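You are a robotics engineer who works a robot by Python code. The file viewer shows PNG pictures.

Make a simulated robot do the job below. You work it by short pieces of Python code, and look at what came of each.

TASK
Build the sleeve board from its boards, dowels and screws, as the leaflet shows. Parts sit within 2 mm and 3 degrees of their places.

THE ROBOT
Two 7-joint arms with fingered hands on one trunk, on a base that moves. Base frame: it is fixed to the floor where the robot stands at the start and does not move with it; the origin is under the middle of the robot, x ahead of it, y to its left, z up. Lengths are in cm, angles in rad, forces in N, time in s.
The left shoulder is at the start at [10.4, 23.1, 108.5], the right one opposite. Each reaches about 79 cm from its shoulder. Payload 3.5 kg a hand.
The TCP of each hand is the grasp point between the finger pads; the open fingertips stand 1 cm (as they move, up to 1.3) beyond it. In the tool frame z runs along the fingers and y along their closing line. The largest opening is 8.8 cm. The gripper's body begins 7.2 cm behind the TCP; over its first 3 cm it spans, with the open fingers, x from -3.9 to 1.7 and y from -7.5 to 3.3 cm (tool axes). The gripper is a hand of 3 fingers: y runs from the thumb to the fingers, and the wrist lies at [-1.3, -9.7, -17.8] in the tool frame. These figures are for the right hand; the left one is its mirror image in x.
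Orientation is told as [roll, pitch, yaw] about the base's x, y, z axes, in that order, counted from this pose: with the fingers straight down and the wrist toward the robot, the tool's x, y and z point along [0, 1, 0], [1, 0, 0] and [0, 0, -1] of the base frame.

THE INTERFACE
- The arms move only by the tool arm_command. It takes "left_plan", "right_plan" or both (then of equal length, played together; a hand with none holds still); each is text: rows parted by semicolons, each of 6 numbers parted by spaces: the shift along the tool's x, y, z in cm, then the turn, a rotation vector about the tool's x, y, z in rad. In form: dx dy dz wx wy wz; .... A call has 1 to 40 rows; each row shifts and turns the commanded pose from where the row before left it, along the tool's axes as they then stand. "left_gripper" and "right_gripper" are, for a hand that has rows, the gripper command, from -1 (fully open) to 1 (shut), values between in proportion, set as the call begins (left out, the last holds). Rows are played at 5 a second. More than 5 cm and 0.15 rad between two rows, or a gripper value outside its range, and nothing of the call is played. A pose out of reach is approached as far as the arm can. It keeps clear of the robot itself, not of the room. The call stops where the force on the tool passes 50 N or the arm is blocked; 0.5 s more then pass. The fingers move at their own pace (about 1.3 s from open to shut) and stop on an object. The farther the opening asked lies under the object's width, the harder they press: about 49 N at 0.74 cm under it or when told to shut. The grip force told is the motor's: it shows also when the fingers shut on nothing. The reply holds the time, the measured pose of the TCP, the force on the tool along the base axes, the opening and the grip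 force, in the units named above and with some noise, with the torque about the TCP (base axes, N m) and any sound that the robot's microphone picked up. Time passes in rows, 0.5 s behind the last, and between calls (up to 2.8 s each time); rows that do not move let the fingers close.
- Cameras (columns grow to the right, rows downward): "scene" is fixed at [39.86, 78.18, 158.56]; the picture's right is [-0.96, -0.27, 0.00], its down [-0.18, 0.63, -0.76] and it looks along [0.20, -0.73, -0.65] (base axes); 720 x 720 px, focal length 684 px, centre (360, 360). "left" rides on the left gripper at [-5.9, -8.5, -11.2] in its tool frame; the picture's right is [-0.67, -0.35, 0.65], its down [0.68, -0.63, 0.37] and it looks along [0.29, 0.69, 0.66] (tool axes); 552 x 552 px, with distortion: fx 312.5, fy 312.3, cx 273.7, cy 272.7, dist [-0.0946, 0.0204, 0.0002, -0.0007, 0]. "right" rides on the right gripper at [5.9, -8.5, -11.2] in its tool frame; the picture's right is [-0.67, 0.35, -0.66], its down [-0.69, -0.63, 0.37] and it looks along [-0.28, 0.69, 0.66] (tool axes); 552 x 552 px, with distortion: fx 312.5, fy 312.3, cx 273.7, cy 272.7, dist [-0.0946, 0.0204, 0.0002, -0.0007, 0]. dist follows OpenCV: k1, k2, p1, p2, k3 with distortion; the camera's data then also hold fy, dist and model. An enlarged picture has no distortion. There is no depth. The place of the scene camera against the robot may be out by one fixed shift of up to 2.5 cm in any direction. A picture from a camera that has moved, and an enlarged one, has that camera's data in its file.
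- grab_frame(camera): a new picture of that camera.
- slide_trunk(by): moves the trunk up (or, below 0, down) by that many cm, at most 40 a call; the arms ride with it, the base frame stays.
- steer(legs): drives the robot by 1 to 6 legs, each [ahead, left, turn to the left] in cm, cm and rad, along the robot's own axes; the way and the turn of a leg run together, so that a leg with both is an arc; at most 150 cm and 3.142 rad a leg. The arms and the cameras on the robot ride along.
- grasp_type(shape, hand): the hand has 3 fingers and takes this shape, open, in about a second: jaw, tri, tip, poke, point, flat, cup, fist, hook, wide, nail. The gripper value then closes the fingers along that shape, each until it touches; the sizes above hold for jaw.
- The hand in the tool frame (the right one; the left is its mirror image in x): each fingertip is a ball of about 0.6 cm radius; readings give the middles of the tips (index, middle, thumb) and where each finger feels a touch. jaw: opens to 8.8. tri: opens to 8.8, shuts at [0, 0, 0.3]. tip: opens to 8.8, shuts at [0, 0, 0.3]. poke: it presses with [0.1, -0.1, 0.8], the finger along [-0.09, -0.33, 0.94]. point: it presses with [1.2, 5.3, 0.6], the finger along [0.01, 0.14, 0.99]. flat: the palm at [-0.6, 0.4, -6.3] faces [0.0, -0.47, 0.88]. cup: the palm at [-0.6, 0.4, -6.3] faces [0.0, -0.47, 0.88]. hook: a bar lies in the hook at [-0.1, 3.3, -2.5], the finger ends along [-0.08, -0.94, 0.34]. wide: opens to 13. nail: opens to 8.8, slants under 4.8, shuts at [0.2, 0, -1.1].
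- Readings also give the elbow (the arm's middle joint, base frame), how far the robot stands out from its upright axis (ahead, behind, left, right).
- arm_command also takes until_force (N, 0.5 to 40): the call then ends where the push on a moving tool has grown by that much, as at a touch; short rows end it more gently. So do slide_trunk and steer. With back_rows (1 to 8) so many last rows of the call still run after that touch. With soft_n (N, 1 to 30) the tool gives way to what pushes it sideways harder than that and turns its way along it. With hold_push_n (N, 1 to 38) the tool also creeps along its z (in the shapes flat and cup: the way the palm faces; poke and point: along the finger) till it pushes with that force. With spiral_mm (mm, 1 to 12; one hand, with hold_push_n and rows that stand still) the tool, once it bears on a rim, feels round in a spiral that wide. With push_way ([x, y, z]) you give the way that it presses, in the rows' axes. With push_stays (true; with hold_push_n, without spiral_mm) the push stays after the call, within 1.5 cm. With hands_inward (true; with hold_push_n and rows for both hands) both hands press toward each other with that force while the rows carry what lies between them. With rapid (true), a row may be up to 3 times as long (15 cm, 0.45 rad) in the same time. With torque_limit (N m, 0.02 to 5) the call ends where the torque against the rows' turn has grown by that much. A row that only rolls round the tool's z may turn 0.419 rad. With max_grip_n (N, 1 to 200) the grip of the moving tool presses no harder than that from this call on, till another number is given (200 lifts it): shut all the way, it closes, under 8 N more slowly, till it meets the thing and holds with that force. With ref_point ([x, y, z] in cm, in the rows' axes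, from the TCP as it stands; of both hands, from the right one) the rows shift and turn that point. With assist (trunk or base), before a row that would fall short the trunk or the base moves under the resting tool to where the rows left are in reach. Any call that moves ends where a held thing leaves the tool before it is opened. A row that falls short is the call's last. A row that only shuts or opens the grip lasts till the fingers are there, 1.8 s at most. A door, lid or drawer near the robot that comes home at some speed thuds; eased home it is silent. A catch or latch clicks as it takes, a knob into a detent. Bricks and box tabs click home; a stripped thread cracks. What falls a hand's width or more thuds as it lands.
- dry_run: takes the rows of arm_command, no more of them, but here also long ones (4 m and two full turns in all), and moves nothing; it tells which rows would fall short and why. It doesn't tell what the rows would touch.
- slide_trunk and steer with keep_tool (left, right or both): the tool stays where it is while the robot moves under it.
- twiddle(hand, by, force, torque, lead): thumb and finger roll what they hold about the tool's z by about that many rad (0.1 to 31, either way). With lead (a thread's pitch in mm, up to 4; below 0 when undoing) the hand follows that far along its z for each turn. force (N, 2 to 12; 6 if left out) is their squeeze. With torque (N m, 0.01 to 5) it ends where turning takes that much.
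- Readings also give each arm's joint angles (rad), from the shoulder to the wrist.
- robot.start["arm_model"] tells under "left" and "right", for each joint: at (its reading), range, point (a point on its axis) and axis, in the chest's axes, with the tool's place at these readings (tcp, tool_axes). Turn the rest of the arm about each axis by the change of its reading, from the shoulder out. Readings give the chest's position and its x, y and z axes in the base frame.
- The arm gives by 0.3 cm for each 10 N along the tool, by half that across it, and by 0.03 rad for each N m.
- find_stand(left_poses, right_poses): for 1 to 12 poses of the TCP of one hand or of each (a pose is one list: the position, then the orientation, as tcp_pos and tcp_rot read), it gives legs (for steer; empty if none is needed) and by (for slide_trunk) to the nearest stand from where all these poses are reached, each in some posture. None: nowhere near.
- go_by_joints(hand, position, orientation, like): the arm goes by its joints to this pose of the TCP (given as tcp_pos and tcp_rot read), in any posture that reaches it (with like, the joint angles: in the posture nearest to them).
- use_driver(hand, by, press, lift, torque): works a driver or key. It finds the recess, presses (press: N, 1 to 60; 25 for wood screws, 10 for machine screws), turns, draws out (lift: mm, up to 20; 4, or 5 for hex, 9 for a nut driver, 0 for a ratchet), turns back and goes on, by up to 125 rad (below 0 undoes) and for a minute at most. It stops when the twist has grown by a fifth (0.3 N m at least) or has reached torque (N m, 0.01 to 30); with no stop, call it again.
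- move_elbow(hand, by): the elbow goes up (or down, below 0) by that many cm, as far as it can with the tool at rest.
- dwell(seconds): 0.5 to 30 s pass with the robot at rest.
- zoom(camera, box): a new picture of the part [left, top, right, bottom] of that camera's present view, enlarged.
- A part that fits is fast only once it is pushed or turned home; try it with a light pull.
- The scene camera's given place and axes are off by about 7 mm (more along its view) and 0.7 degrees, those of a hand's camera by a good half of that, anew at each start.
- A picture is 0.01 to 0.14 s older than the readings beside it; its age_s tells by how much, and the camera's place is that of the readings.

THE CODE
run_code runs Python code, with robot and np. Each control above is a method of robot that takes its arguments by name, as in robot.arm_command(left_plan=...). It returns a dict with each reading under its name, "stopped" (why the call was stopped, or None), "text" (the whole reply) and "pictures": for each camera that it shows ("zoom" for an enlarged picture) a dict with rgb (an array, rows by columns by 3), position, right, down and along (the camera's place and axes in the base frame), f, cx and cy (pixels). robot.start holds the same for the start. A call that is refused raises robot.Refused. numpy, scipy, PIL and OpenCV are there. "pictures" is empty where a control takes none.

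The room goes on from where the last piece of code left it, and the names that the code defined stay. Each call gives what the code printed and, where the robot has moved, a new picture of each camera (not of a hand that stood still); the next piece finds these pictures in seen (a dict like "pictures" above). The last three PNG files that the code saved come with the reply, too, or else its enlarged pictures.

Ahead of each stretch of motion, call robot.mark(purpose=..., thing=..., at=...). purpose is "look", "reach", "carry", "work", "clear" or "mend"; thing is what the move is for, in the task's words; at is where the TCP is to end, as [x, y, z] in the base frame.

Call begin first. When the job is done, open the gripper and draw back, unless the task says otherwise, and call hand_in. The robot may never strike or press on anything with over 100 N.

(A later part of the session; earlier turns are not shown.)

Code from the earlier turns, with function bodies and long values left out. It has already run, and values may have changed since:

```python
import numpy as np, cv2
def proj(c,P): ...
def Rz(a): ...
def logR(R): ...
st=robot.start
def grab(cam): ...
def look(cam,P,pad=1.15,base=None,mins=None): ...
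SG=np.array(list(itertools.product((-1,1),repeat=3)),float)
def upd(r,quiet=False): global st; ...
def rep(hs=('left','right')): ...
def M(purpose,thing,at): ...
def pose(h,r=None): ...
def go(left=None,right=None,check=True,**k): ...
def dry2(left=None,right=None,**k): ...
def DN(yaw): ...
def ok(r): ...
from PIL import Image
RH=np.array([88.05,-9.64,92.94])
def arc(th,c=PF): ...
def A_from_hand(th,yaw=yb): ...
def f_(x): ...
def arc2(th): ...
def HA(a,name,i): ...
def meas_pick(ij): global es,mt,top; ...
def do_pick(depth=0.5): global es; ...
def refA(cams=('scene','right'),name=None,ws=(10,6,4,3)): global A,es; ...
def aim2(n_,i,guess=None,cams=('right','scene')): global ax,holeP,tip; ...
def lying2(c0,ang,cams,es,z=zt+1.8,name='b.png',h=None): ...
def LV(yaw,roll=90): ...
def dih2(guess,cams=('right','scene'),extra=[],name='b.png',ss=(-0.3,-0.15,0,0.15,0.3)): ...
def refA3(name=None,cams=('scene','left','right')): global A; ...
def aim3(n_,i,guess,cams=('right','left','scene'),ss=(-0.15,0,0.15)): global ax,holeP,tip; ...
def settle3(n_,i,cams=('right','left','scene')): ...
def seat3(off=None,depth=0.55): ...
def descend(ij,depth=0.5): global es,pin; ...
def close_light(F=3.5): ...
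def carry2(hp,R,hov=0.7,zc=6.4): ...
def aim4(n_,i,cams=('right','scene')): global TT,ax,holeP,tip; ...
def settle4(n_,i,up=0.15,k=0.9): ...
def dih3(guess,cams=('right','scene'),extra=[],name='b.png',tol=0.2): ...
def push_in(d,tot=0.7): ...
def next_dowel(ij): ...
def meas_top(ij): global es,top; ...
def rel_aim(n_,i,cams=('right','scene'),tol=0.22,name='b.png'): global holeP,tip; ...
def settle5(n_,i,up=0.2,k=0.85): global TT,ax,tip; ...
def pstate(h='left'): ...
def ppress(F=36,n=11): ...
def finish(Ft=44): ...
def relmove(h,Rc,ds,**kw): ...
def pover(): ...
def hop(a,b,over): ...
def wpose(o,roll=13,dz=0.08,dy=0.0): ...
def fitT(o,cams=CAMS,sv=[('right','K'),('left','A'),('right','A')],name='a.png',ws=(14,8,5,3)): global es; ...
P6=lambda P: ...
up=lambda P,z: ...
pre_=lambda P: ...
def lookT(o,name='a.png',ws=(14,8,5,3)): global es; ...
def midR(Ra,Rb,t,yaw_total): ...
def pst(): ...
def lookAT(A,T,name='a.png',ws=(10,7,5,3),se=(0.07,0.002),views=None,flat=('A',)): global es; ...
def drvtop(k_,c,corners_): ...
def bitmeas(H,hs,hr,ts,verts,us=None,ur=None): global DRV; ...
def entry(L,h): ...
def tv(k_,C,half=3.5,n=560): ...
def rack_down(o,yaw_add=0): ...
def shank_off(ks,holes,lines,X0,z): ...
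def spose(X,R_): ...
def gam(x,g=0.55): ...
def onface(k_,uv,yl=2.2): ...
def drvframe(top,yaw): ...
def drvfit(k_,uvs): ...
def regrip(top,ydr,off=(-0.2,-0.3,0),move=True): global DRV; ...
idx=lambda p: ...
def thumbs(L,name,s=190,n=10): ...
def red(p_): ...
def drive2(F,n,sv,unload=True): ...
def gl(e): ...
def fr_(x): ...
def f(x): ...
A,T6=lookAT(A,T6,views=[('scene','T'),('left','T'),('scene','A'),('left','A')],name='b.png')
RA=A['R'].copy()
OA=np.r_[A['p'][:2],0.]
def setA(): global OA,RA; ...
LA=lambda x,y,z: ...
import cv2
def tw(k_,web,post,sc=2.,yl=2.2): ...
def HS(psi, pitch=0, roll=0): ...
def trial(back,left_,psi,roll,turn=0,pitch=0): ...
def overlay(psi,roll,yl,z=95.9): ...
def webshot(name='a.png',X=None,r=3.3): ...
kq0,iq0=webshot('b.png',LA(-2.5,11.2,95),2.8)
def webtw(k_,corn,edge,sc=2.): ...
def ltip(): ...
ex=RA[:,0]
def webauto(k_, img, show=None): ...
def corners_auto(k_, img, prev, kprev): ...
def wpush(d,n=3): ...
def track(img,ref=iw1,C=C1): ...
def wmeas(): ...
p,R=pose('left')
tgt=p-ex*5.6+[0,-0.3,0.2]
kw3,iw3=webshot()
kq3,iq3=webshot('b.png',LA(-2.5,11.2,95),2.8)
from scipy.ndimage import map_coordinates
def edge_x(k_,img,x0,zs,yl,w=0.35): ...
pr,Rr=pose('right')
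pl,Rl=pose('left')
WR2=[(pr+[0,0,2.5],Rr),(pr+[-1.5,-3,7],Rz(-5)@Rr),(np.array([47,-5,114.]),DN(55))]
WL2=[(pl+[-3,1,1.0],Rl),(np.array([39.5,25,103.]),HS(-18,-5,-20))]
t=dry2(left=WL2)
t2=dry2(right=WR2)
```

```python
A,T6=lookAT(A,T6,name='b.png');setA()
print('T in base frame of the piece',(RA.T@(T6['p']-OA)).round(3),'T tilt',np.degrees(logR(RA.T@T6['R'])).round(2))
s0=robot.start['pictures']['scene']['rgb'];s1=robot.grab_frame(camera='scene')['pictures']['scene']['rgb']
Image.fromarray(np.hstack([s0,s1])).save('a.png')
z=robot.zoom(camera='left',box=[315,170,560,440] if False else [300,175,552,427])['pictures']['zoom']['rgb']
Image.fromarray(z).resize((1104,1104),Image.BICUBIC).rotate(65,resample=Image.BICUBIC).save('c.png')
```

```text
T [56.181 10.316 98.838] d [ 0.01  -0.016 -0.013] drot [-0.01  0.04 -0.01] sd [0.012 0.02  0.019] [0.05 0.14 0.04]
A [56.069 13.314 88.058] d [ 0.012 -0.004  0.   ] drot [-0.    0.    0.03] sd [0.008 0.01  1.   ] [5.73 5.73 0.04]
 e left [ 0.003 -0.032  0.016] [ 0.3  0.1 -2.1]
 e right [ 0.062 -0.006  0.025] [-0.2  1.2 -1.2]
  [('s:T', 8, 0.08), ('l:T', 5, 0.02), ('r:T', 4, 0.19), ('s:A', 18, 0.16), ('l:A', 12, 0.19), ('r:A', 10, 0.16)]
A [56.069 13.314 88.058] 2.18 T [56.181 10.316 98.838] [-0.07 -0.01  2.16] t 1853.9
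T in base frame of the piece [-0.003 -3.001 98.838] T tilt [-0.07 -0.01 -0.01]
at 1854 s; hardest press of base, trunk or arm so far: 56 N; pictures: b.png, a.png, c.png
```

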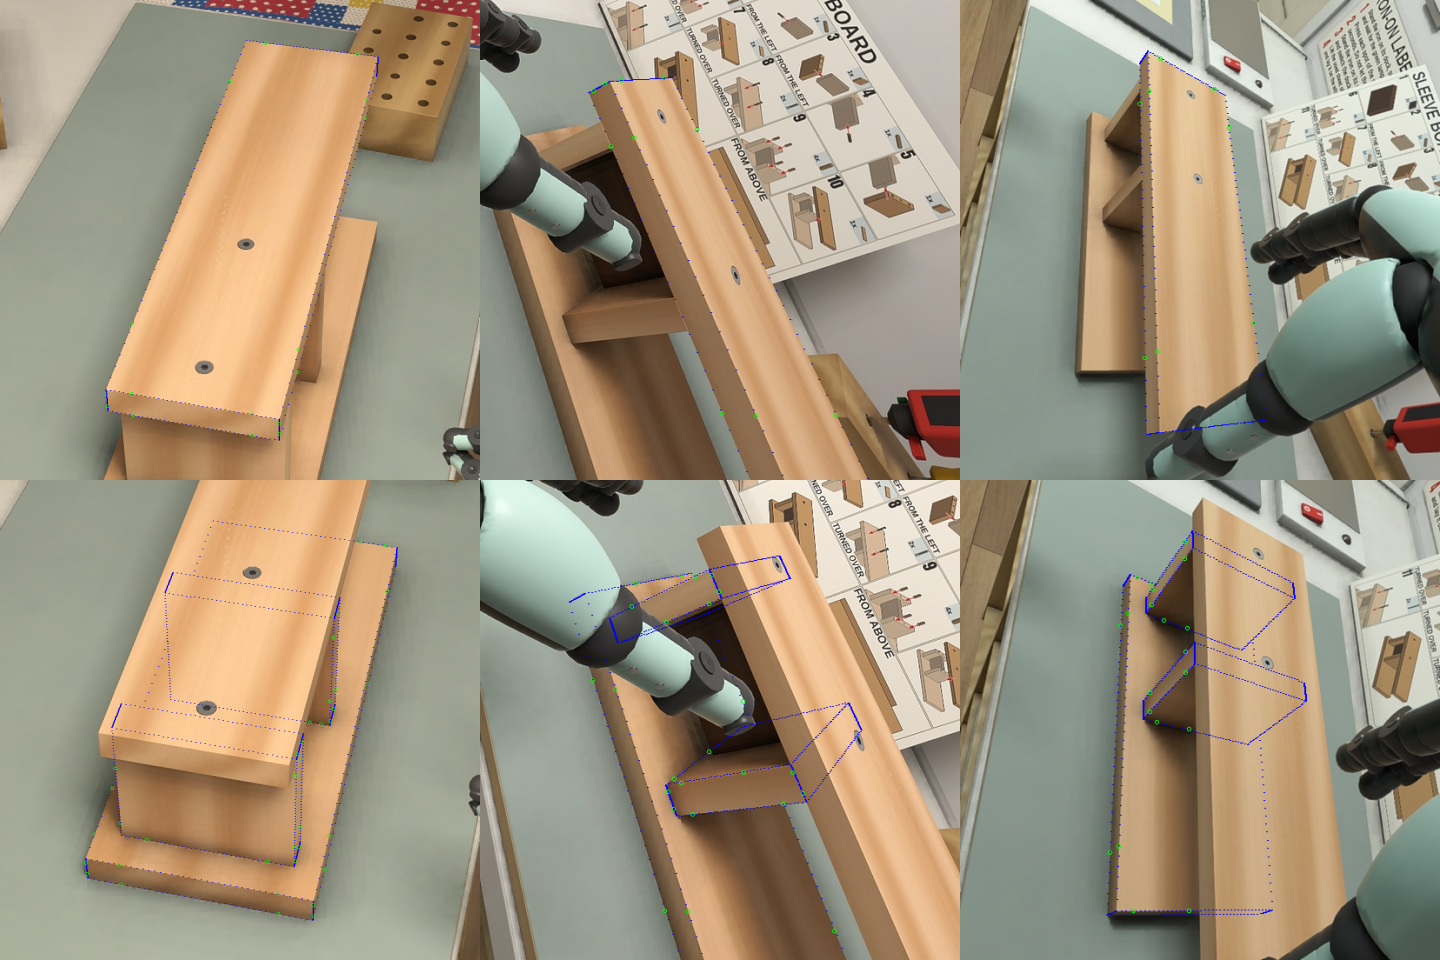

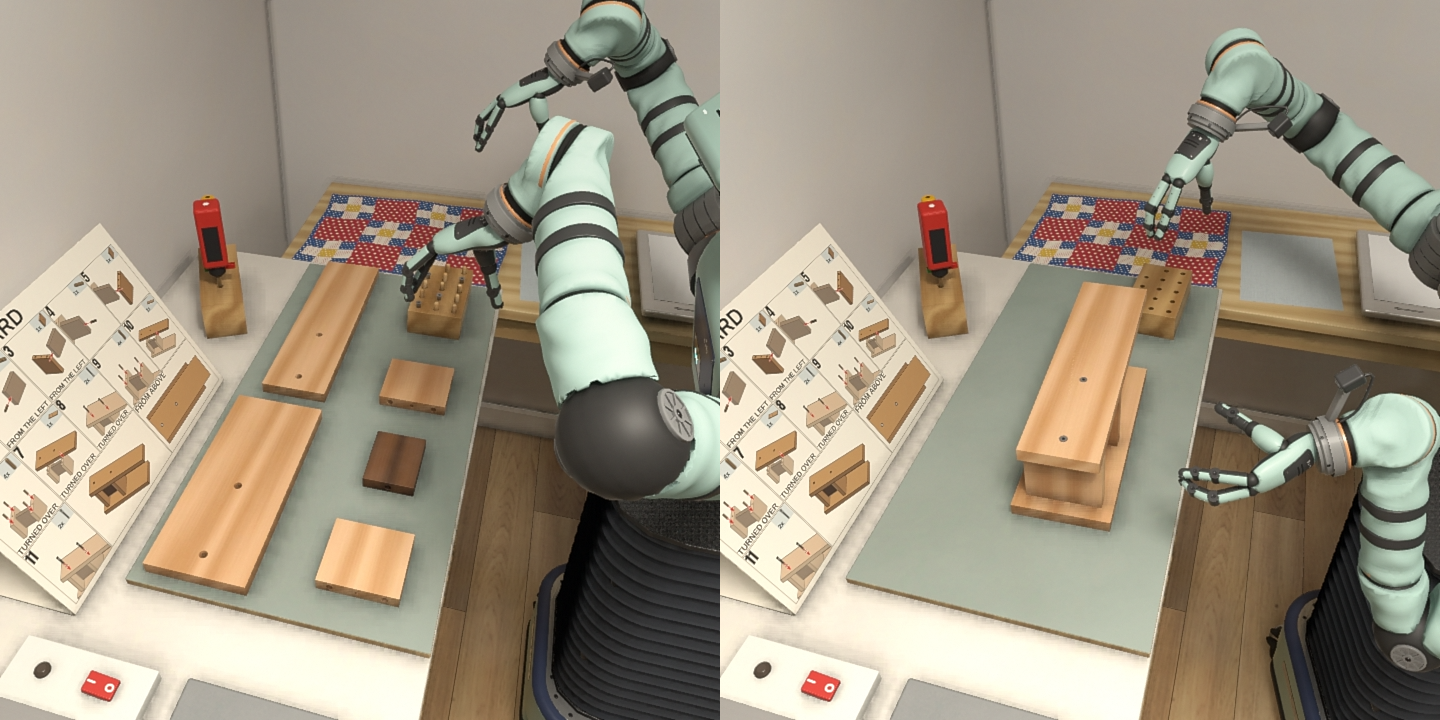

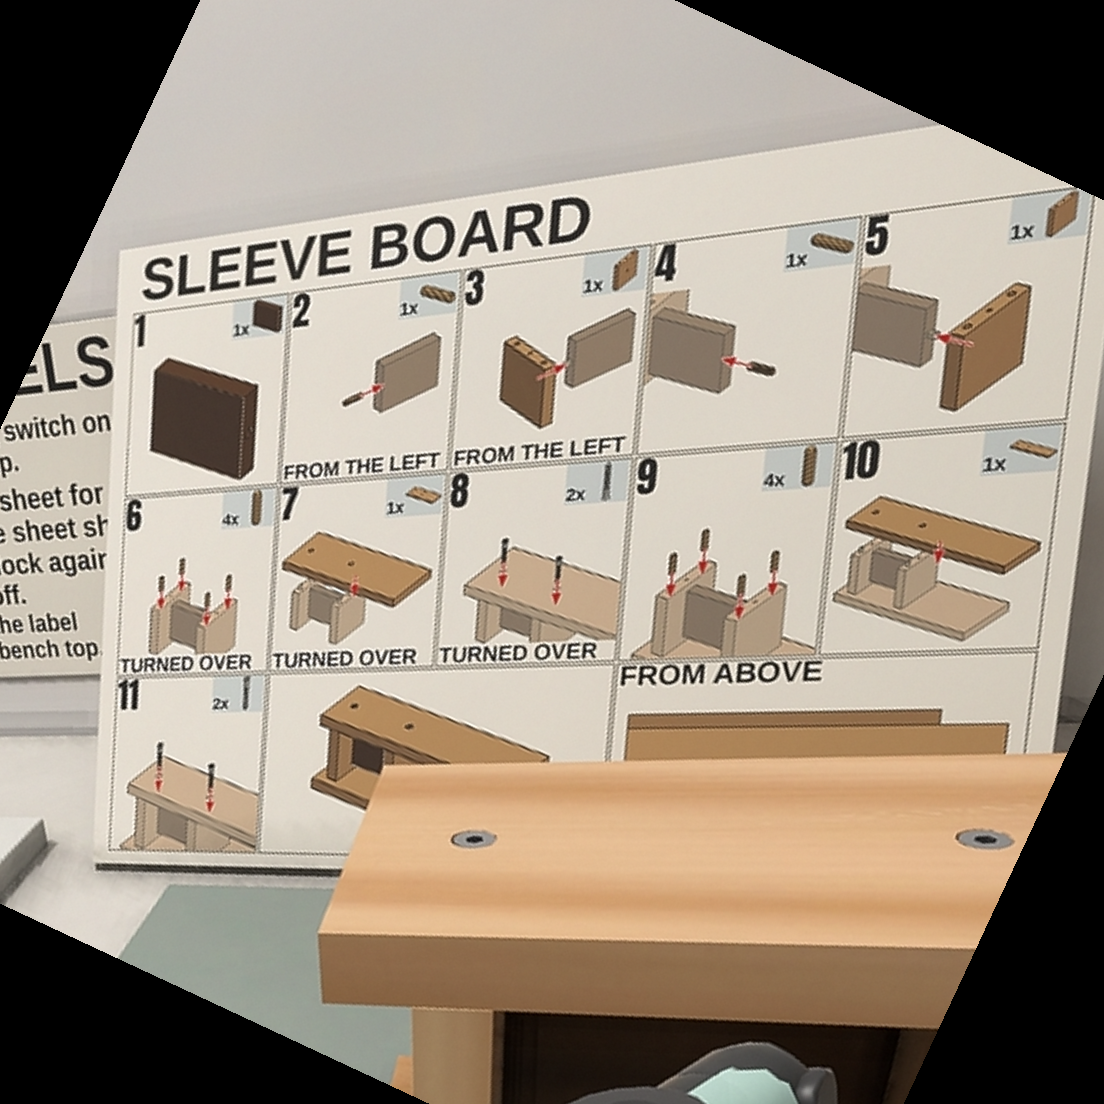

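```python
kp,ip=webshot('a.png',LA(-2.5,2.2,93.2),3.6)
kq,iq=webshot('b.png',LA(-2.5,11.2,94),3.0)
c_=look('scene',RH+np.array([0,0,8])+SG*8,1.0)
u=proj(grab('scene'),(RH+[0,0,8])[None])[0].astype(int)
a0=Image.fromarray(s0).crop((u[0]-60,u[1]-60,u[0]+60,u[1]+60)).resize((720,720),Image.BICUBIC);a1=Image.fromarray(s1).crop((u[0]-60,u[1]-60,u[0]+60,u[1]+60)).resize((720,720),Image.BICUBIC)
Image.fromarray(np.hstack([np.array(a0),np.array(a1)])).save('c.png')
```

```text
at 1854 s; hardest press of base, trunk or arm so far: 56 N; pictures: a.png, b.png, c.png
```

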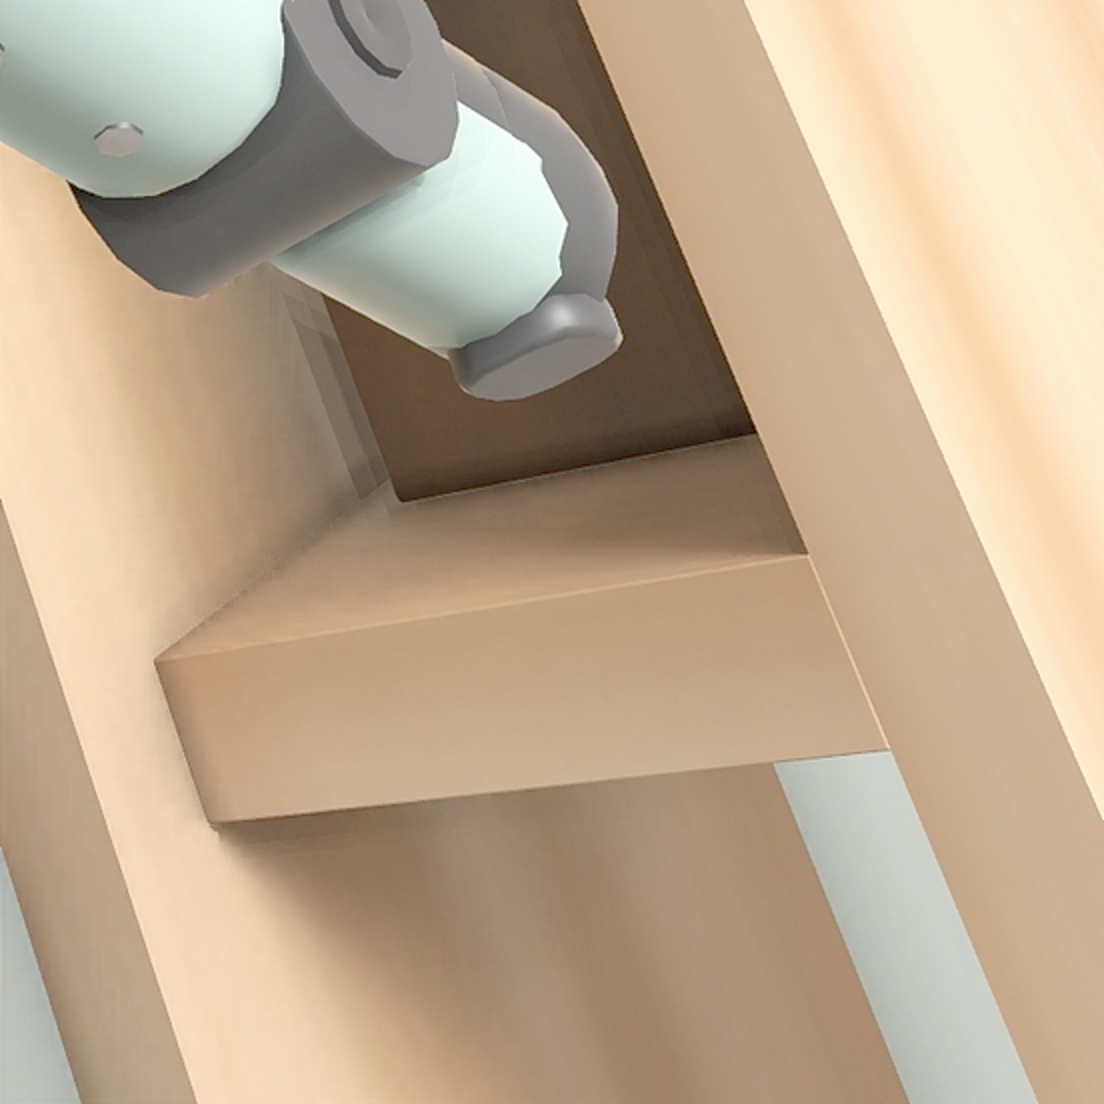

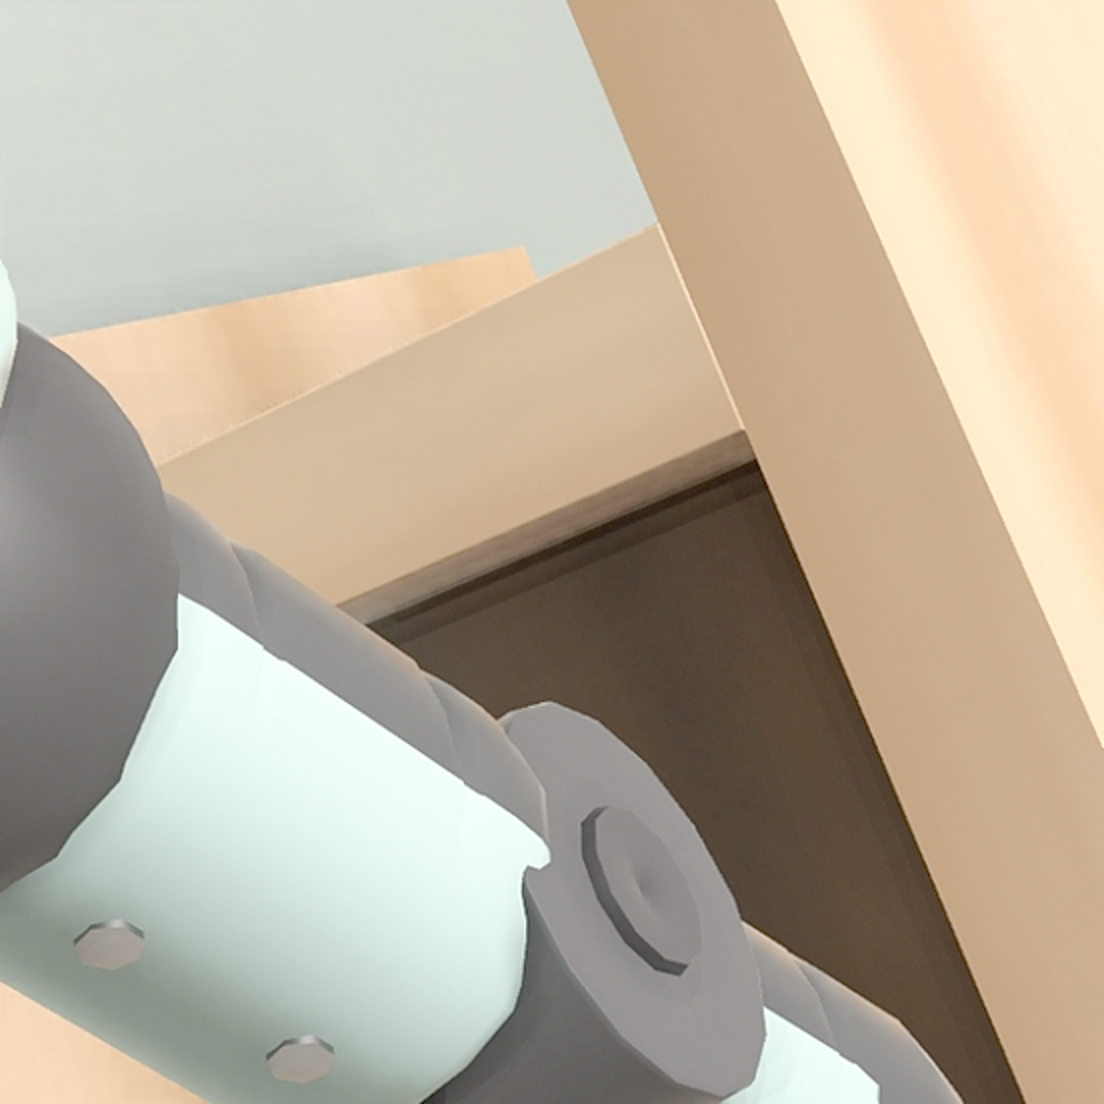

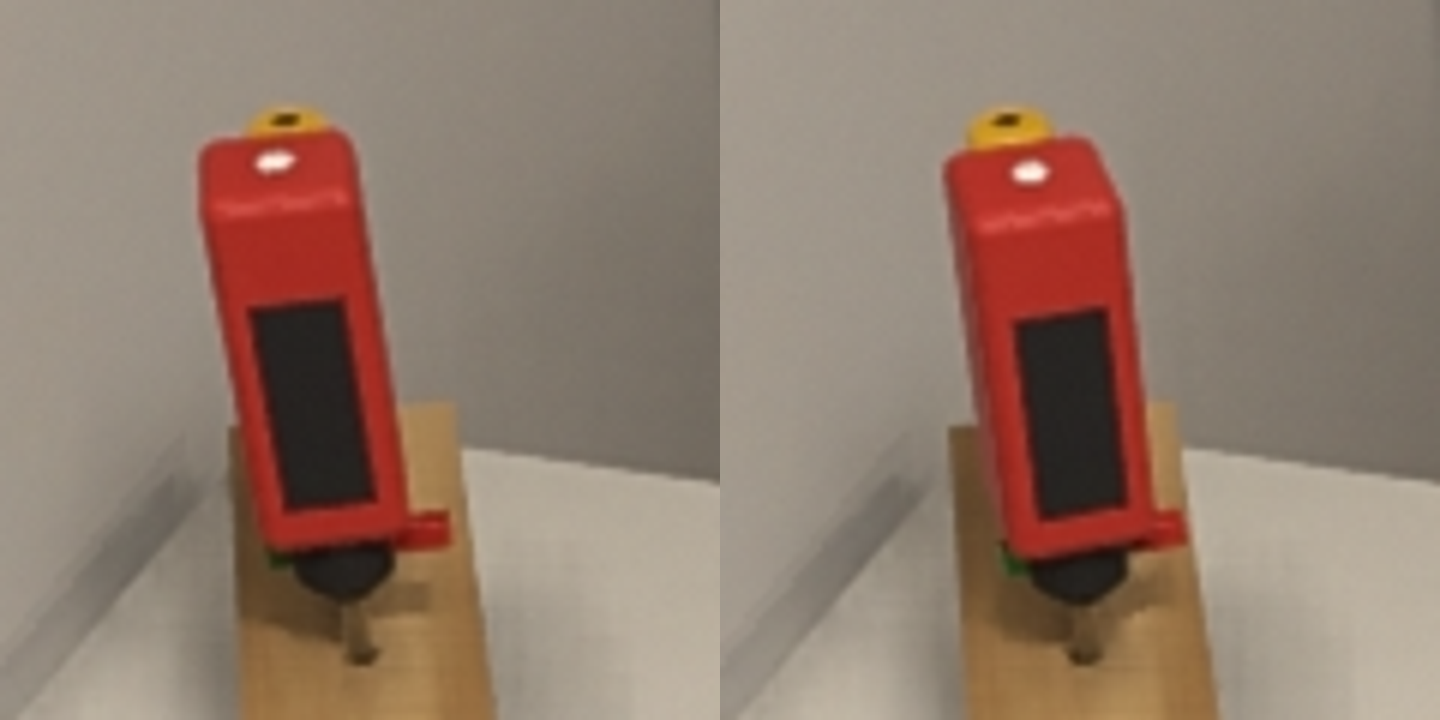

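```python
tw(kp,[(402,502),(756,433)],[(156,662),(807,553)],yl=2.2)
print(st['left_grip_width'], st['right_grip_width'])
```

```text
web [[-1.02, 90.1], [-1.03, 95.43]] post [[-5.31, 89.26], [-5.2, 98.0]] web -0.2 post 0.8 twist -1.0
8.09 8.77
at 1854 s; hardest press of base, trunk or arm so far: 56 N; pictures: none, as the robot has not moved
```

Request:
hand_in()

```text
Handed in.
```

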